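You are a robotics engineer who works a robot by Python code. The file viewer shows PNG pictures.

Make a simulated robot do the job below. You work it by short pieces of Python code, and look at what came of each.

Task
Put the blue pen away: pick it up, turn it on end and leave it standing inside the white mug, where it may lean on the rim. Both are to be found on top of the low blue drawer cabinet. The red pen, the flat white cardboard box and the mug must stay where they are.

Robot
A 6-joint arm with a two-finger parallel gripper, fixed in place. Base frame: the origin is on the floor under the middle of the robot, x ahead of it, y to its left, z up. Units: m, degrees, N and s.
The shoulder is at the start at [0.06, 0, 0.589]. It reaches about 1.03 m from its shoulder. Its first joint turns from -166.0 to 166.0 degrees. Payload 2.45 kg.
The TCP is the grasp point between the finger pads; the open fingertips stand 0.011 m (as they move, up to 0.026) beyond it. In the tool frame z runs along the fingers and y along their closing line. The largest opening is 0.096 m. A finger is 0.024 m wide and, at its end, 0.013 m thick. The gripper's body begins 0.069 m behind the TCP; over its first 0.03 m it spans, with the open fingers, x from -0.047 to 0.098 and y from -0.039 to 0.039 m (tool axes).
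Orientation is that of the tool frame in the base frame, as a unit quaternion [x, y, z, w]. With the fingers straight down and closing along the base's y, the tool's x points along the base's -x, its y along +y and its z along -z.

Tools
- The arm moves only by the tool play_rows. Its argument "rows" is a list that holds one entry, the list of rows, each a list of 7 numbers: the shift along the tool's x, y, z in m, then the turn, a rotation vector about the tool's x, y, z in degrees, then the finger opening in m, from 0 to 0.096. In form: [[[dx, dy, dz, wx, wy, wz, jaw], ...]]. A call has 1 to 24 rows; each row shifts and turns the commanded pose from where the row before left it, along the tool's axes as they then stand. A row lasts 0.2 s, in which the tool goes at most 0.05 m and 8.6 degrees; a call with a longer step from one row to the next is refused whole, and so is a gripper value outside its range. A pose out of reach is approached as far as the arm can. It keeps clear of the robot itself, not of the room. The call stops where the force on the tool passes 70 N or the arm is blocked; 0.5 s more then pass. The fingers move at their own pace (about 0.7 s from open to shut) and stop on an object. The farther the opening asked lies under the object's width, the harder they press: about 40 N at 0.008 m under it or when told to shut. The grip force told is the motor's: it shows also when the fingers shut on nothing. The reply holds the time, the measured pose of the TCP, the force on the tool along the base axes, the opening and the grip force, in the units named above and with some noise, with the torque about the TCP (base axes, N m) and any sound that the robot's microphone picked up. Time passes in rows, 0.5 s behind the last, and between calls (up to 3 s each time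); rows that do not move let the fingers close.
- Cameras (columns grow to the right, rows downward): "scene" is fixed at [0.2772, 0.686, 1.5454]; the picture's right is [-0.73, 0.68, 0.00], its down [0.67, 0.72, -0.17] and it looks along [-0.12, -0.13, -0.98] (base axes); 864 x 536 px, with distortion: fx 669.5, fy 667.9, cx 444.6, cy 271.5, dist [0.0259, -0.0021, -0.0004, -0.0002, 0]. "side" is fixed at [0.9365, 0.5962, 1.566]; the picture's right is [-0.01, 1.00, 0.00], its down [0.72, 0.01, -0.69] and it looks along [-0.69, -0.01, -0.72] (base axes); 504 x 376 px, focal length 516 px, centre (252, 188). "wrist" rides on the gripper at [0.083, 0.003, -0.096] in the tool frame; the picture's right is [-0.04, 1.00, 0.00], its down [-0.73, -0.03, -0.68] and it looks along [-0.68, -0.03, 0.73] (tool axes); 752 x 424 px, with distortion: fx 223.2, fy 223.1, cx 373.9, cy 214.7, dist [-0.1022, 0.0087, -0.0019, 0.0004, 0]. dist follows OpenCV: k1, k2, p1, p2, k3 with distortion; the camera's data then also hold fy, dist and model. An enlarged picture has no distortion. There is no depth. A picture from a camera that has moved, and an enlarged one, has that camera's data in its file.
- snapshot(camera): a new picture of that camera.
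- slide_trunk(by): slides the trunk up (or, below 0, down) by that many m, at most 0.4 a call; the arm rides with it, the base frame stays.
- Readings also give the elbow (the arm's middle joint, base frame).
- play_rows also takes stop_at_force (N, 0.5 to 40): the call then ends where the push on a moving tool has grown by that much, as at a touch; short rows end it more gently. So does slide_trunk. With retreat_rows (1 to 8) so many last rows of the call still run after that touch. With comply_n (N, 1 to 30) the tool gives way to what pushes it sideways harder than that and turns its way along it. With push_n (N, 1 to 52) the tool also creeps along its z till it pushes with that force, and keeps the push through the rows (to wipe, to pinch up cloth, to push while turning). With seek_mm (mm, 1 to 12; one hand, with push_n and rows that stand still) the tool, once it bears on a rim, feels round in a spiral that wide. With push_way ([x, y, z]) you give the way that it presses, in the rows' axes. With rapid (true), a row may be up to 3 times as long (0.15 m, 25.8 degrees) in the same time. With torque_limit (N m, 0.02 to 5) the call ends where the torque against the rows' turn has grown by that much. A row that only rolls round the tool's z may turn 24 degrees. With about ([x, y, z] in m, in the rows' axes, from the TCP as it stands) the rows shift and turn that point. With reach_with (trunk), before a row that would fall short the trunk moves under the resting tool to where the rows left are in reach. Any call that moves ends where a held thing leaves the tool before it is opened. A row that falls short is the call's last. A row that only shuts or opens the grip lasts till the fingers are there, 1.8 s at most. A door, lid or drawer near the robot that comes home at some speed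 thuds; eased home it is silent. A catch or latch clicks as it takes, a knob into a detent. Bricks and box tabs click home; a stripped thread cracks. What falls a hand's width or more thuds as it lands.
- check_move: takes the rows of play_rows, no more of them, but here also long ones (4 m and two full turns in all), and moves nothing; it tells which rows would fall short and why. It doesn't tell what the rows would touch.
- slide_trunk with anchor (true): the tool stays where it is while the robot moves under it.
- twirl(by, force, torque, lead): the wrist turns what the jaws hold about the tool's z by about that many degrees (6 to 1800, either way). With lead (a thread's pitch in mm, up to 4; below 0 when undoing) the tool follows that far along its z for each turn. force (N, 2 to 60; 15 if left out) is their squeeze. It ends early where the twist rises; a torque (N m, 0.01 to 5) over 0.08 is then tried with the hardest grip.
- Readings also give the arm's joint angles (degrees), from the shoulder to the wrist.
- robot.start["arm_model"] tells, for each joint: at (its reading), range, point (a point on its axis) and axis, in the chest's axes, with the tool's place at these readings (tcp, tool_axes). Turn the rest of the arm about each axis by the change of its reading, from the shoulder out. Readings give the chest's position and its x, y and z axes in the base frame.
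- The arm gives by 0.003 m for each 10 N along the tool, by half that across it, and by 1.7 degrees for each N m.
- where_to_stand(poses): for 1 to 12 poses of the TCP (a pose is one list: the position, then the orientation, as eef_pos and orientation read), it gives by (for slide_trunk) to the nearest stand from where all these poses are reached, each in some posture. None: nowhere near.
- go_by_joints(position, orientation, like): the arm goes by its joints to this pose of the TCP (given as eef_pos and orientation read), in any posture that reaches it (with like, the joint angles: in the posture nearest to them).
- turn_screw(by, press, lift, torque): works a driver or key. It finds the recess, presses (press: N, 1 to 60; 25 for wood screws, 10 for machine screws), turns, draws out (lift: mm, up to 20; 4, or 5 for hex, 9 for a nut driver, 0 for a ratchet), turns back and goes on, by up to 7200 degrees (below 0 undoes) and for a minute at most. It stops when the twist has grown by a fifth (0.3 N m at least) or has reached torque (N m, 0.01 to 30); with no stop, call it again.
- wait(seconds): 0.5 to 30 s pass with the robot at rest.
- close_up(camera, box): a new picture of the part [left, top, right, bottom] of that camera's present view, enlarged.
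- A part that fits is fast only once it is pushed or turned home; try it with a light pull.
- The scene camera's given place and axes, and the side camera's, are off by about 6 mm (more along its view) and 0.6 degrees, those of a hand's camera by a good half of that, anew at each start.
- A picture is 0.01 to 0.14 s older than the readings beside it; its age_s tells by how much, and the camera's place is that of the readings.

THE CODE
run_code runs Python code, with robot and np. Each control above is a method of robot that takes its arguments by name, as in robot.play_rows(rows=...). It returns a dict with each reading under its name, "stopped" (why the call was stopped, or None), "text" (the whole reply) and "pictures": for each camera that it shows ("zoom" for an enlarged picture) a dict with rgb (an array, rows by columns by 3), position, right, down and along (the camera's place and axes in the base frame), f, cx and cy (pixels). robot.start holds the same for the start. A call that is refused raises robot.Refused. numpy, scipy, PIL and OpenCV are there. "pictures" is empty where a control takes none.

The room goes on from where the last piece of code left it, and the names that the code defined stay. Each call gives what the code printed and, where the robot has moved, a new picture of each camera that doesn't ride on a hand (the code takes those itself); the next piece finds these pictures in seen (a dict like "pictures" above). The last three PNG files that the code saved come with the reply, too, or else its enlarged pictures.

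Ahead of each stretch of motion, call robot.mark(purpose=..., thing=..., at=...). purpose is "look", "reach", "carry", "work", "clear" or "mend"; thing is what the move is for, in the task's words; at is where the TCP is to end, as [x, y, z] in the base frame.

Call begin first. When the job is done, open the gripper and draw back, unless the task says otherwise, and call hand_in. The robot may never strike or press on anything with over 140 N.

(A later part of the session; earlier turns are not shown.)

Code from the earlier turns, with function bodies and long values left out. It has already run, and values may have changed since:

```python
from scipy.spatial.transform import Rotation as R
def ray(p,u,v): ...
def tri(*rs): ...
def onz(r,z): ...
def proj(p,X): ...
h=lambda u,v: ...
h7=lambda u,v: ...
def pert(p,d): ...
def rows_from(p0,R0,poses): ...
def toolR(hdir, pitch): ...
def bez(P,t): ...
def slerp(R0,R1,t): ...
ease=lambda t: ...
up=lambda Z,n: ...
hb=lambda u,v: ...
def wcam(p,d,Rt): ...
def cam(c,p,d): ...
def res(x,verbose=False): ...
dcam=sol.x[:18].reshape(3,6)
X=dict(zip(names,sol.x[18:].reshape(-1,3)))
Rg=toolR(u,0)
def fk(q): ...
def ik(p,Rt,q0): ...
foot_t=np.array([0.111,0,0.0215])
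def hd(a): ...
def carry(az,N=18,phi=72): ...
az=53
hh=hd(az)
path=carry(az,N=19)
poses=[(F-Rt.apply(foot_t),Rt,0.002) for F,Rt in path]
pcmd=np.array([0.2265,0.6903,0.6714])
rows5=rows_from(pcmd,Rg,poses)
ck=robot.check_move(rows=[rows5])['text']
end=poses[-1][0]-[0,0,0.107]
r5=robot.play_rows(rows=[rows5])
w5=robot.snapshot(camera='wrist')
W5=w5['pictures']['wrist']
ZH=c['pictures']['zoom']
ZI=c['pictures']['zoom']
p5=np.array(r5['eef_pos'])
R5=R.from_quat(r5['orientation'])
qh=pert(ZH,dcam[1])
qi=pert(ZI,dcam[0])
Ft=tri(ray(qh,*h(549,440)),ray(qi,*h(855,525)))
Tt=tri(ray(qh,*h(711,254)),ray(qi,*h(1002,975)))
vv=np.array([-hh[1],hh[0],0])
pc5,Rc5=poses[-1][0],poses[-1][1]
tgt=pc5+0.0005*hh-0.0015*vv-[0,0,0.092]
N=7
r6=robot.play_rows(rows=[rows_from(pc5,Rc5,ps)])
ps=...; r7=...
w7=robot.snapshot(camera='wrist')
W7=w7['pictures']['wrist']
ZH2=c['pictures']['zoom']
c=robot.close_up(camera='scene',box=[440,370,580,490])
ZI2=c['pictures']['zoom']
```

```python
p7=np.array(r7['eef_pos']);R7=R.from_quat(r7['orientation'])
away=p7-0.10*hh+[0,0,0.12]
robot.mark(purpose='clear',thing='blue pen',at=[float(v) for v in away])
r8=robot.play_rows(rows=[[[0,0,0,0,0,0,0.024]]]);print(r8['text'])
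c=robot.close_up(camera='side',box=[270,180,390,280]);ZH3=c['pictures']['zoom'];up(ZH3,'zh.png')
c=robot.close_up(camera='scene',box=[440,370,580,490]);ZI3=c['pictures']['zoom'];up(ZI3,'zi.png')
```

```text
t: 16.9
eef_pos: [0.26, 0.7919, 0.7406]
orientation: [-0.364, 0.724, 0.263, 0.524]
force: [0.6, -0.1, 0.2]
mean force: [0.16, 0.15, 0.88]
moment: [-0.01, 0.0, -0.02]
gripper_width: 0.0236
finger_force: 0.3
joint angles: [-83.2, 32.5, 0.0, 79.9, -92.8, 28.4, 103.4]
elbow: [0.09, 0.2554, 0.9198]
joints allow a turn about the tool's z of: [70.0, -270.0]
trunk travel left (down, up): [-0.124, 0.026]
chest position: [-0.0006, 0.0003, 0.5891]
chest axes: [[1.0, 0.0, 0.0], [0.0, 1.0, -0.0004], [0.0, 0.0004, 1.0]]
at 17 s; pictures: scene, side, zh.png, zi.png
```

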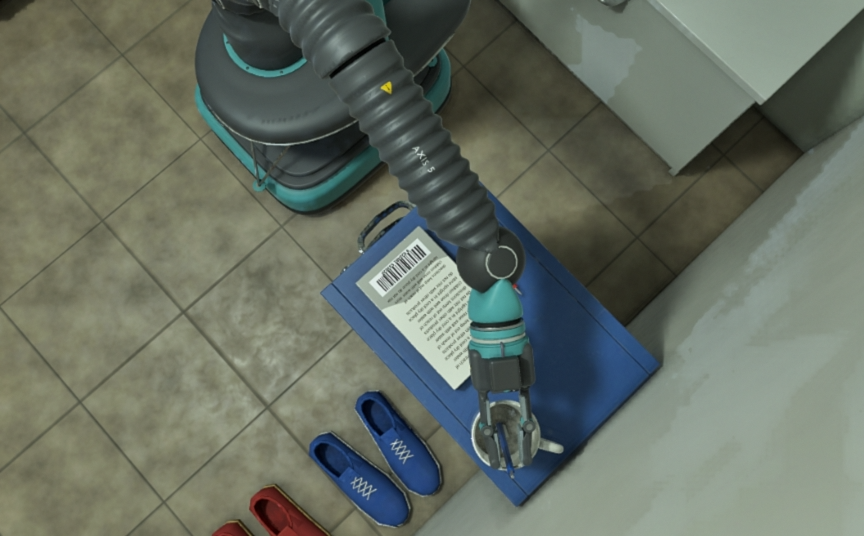

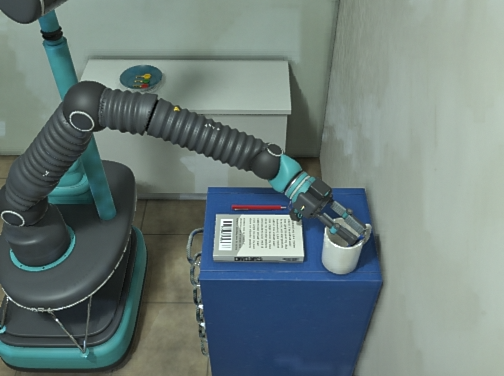

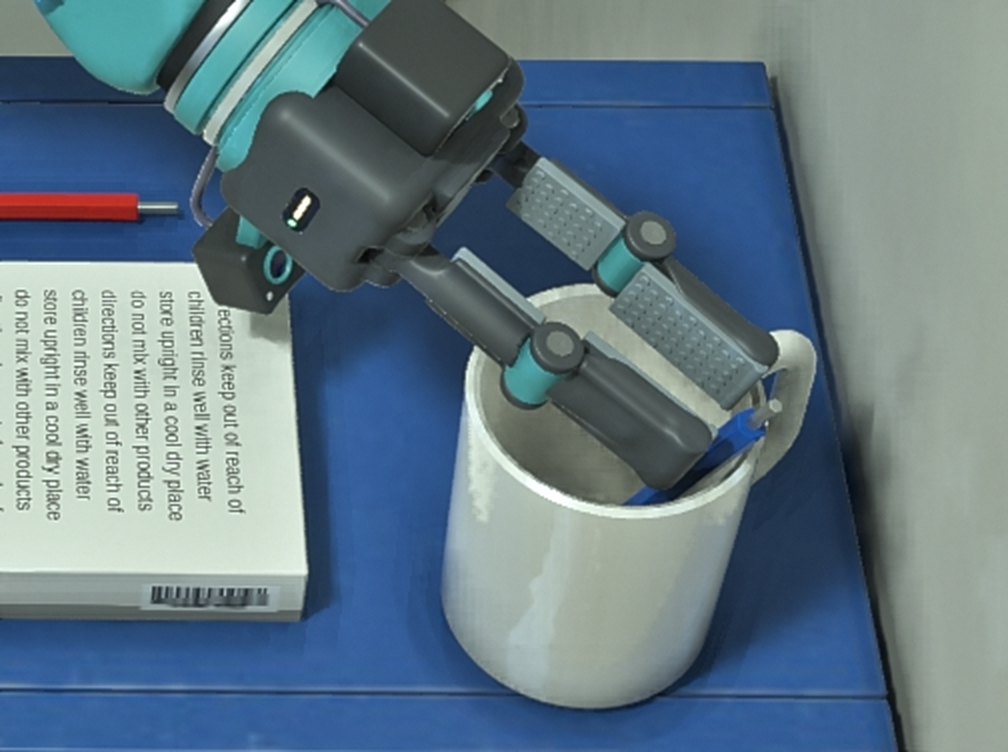

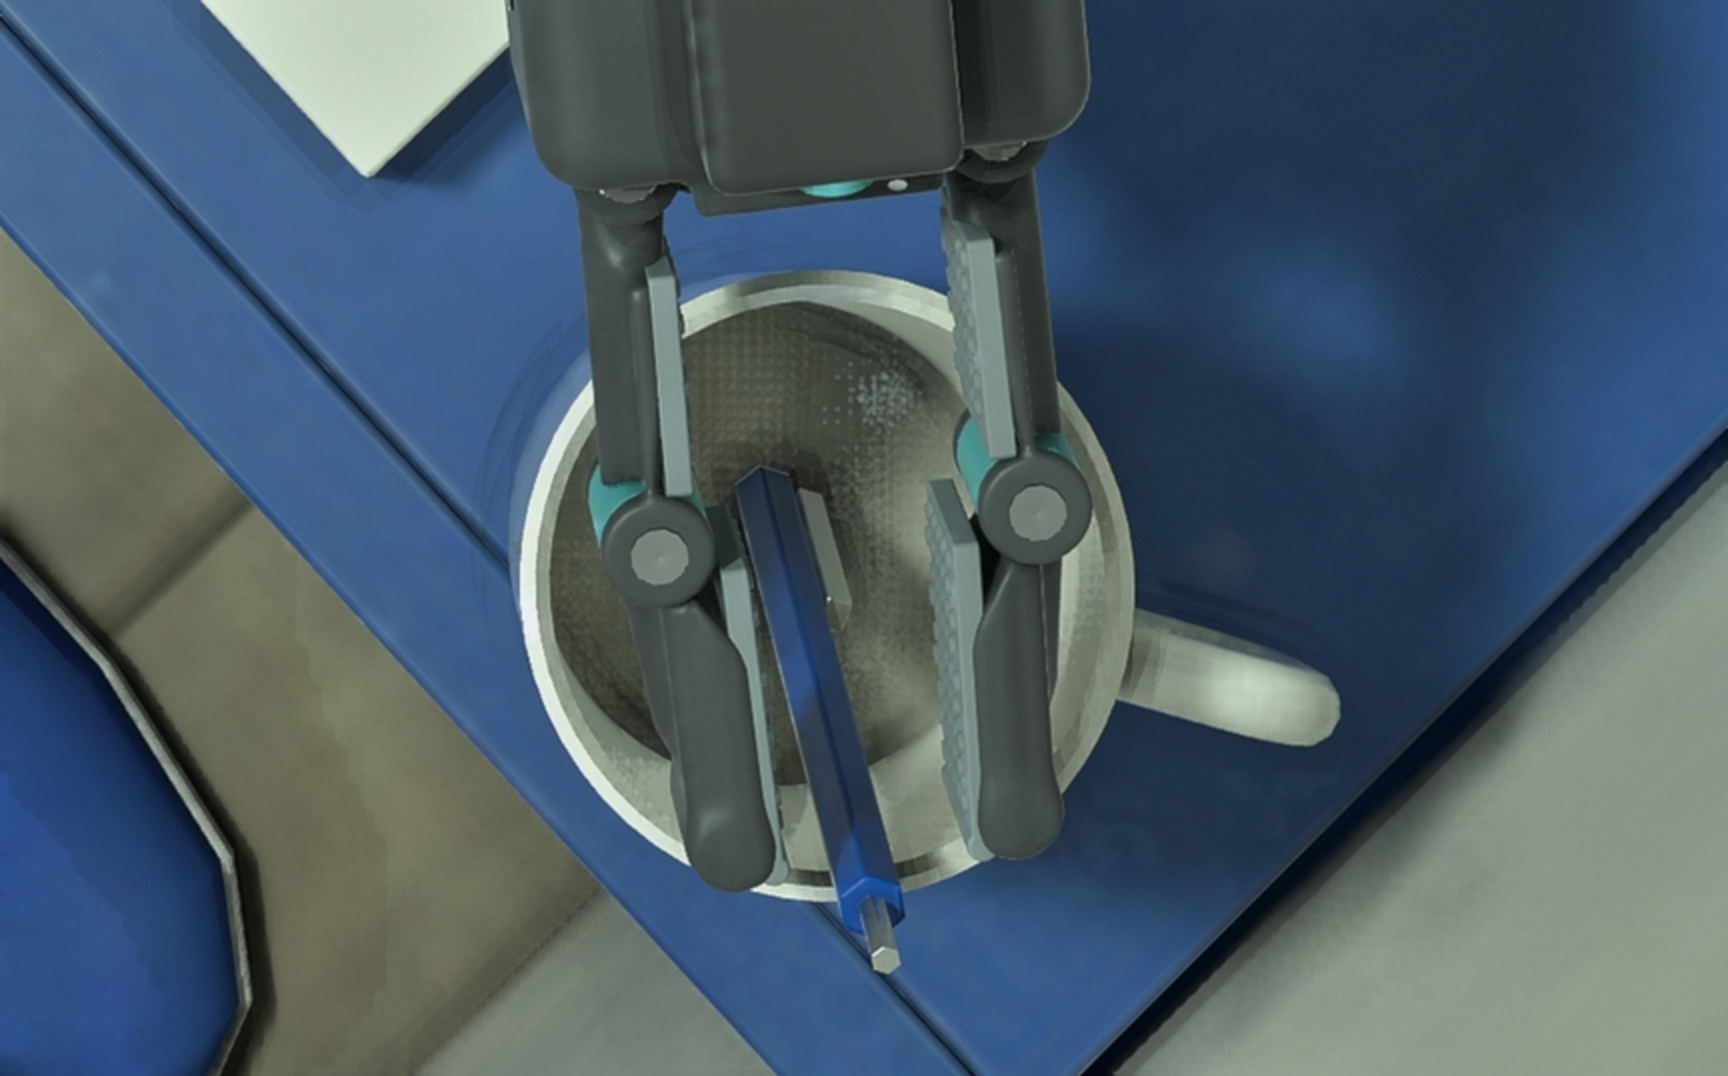

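```python
N=8
ps=[(bez([p7,p7-0.025*hh+[0,0,0.05],away],ease(k/N)),Rc5,[0.024,0.024,0.05,0.08,0.096,0.096,0.096,0.096][k-1]) for k in range(1,N+1)]
rows9=rows_from(p7,Rc5,ps)
ck=robot.check_move(rows=[rows9])['text'];print(ck)
assert 'every row' in ck
r9=robot.play_rows(rows=[rows9]);print(r9['text'])
c=robot.close_up(camera='side',box=[200,180,390,290]);ZJ=c['pictures']['zoom'];up(ZJ,'zj.png')
c=robot.close_up(camera='side',box=[305,208,395,280]);ZK=c['pictures']['zoom'];up(ZK,'zk.png')
c=robot.close_up(camera='scene',box=[440,370,580,490]);ZL=c['pictures']['zoom'];up(ZL,'zl.png')
```

```text
every row is in reach
t: 18.8
eef_pos: [0.1993, 0.7106, 0.8612]
orientation: [-0.363, 0.724, 0.262, 0.525]
force: [-0.4, 0.0, 1.0]
moment: [-0.06, 0.0, 0.02]
gripper_width: 0.0958
finger_force: 0.0
joint angles: [-88.6, 16.9, 0.0, 85.7, -76.4, 34.4, 86.0]
elbow: [0.0636, 0.1572, 0.9783]
joints allow a turn about the tool's z of: [80.0, -260.0]
trunk travel left (down, up): [-0.124, 0.026]
chest position: [-0.0006, 0.0002, 0.5891]
chest axes: [[1.0, 0.0, 0.0001], [0.0, 1.0, -0.0002], [-0.0001, 0.0002, 1.0]]
at 19 s; pictures: scene, side, zj.png, zk.png, zl.png
```

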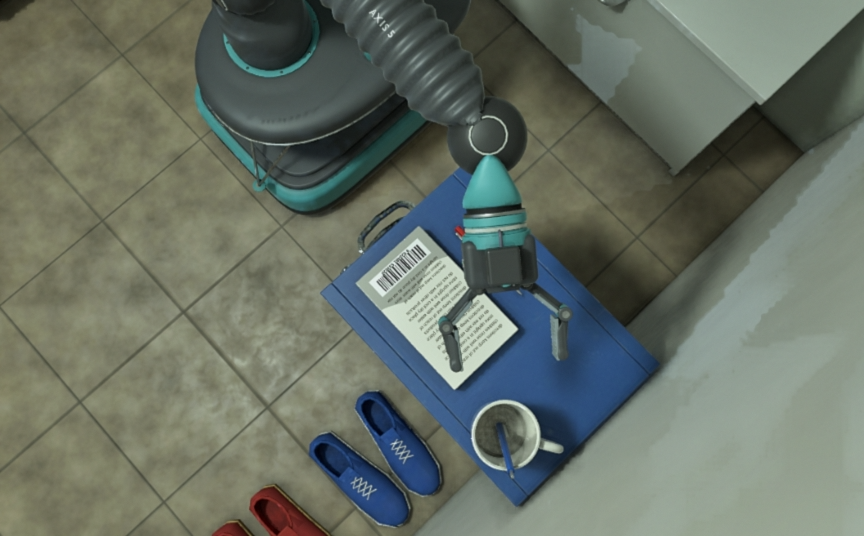

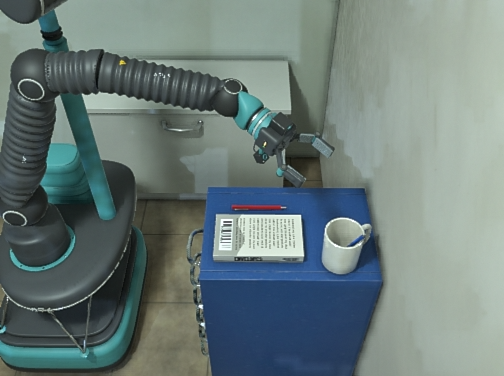

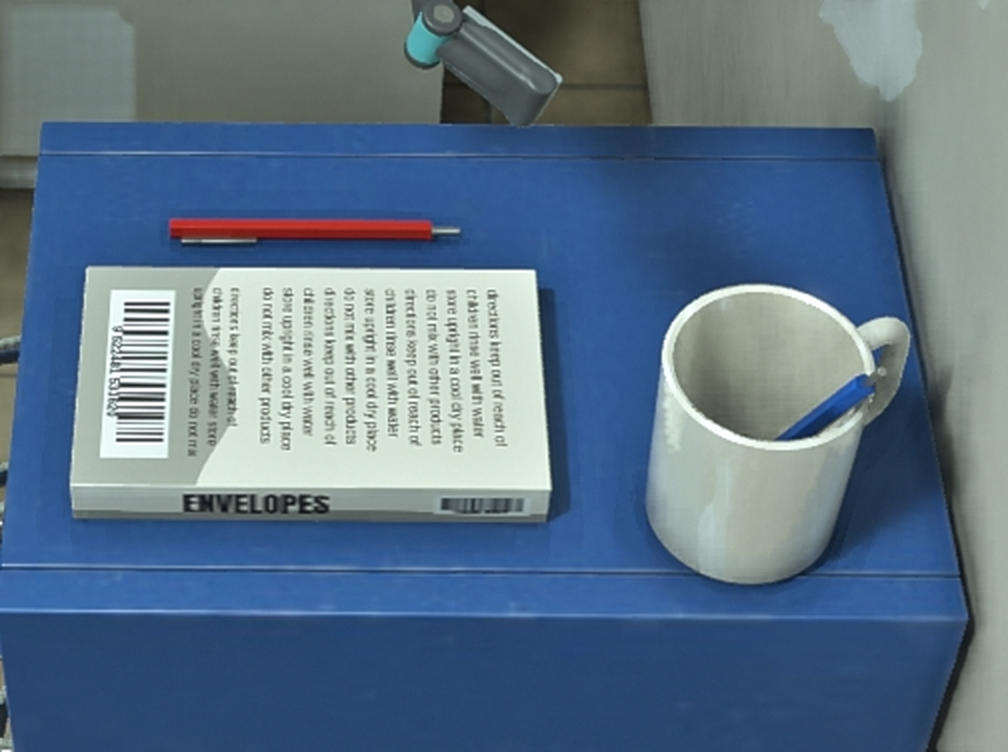

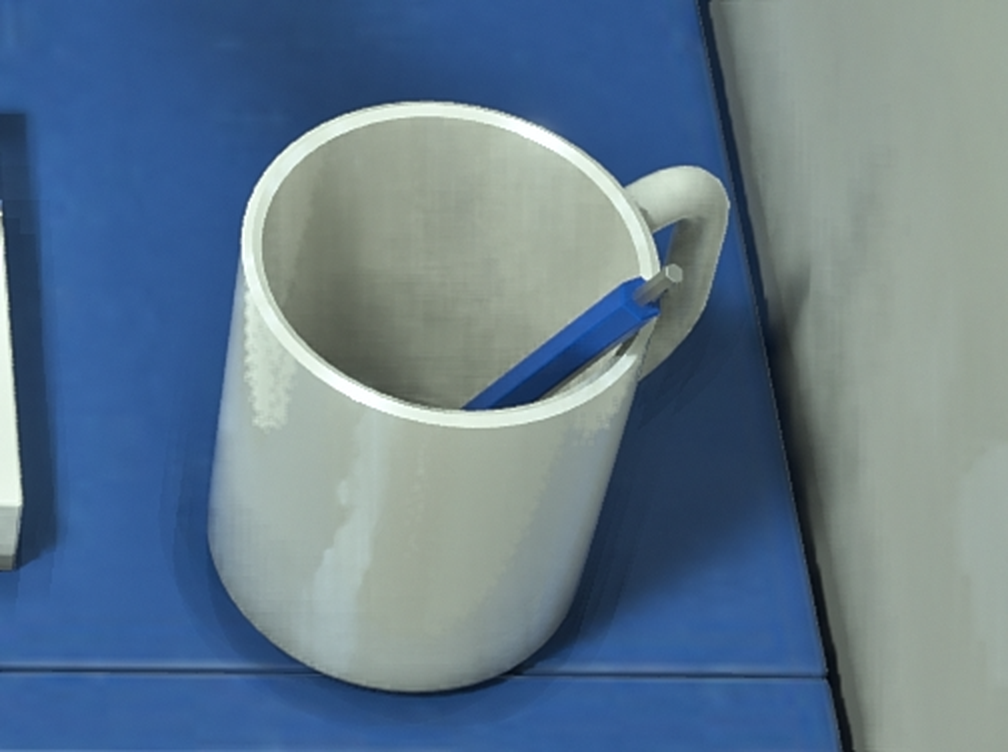

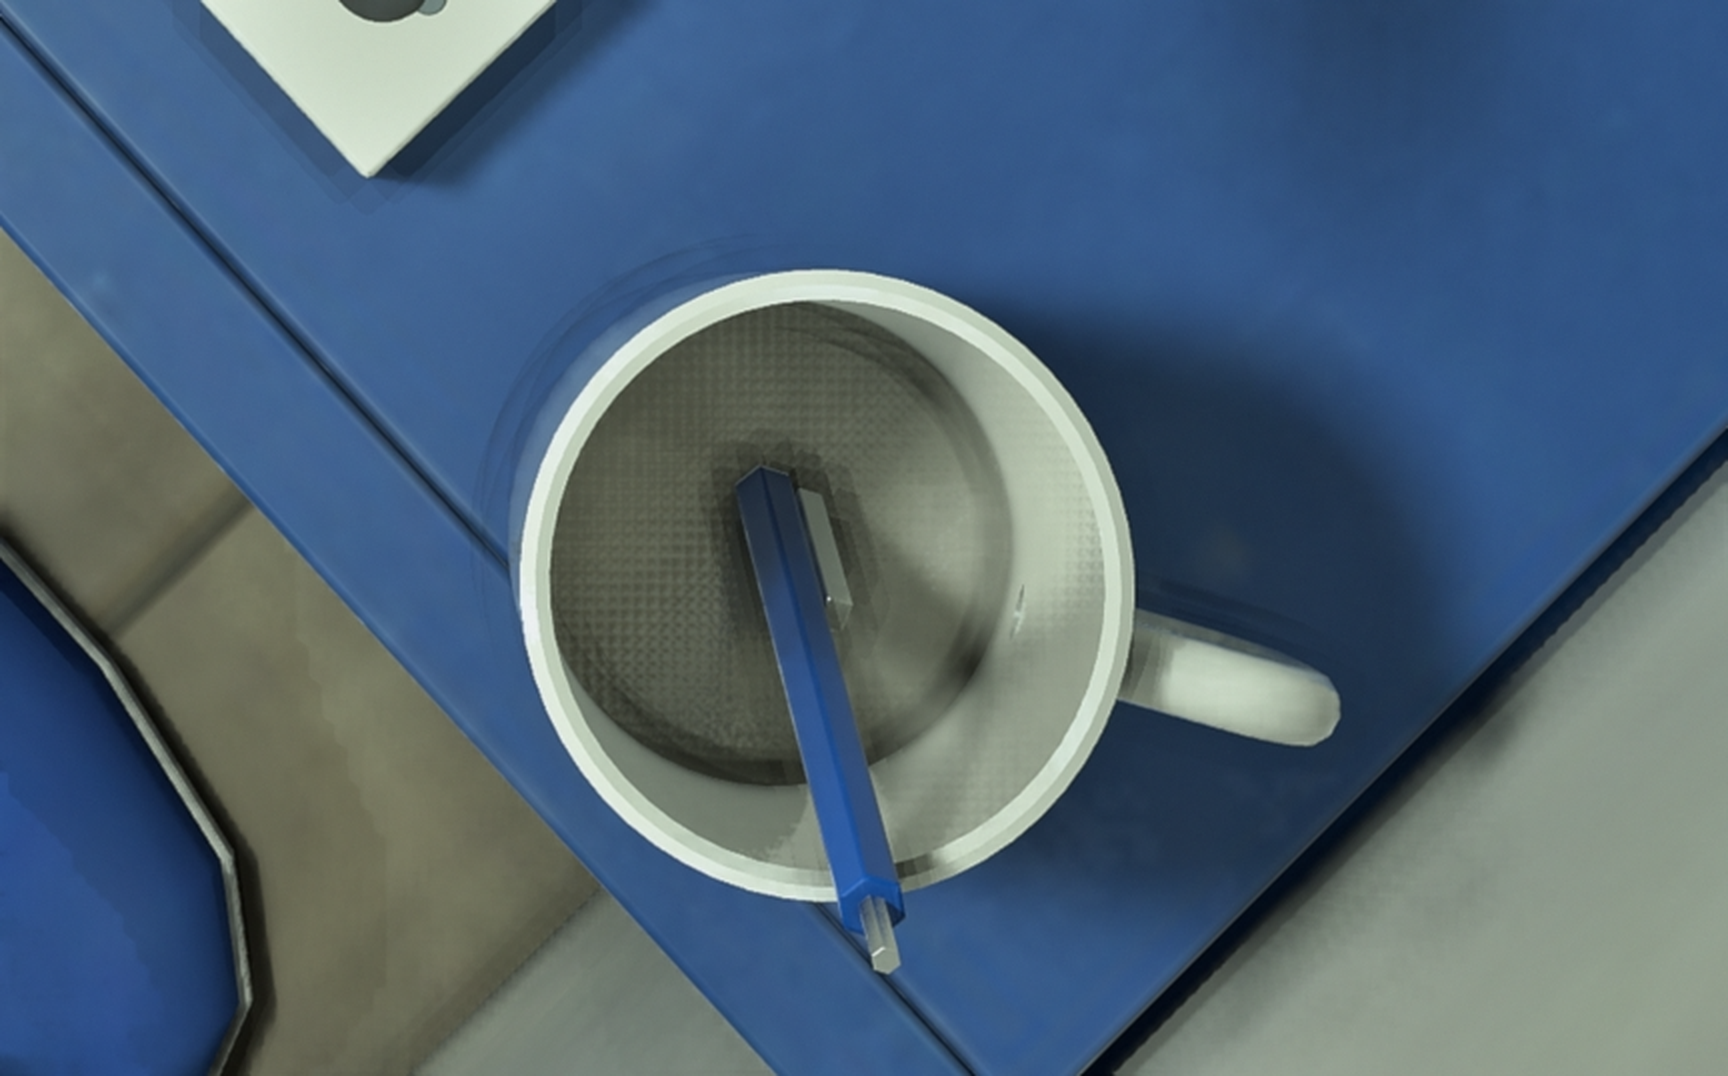

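Request:
hand_in()

```text
Handed in.
```

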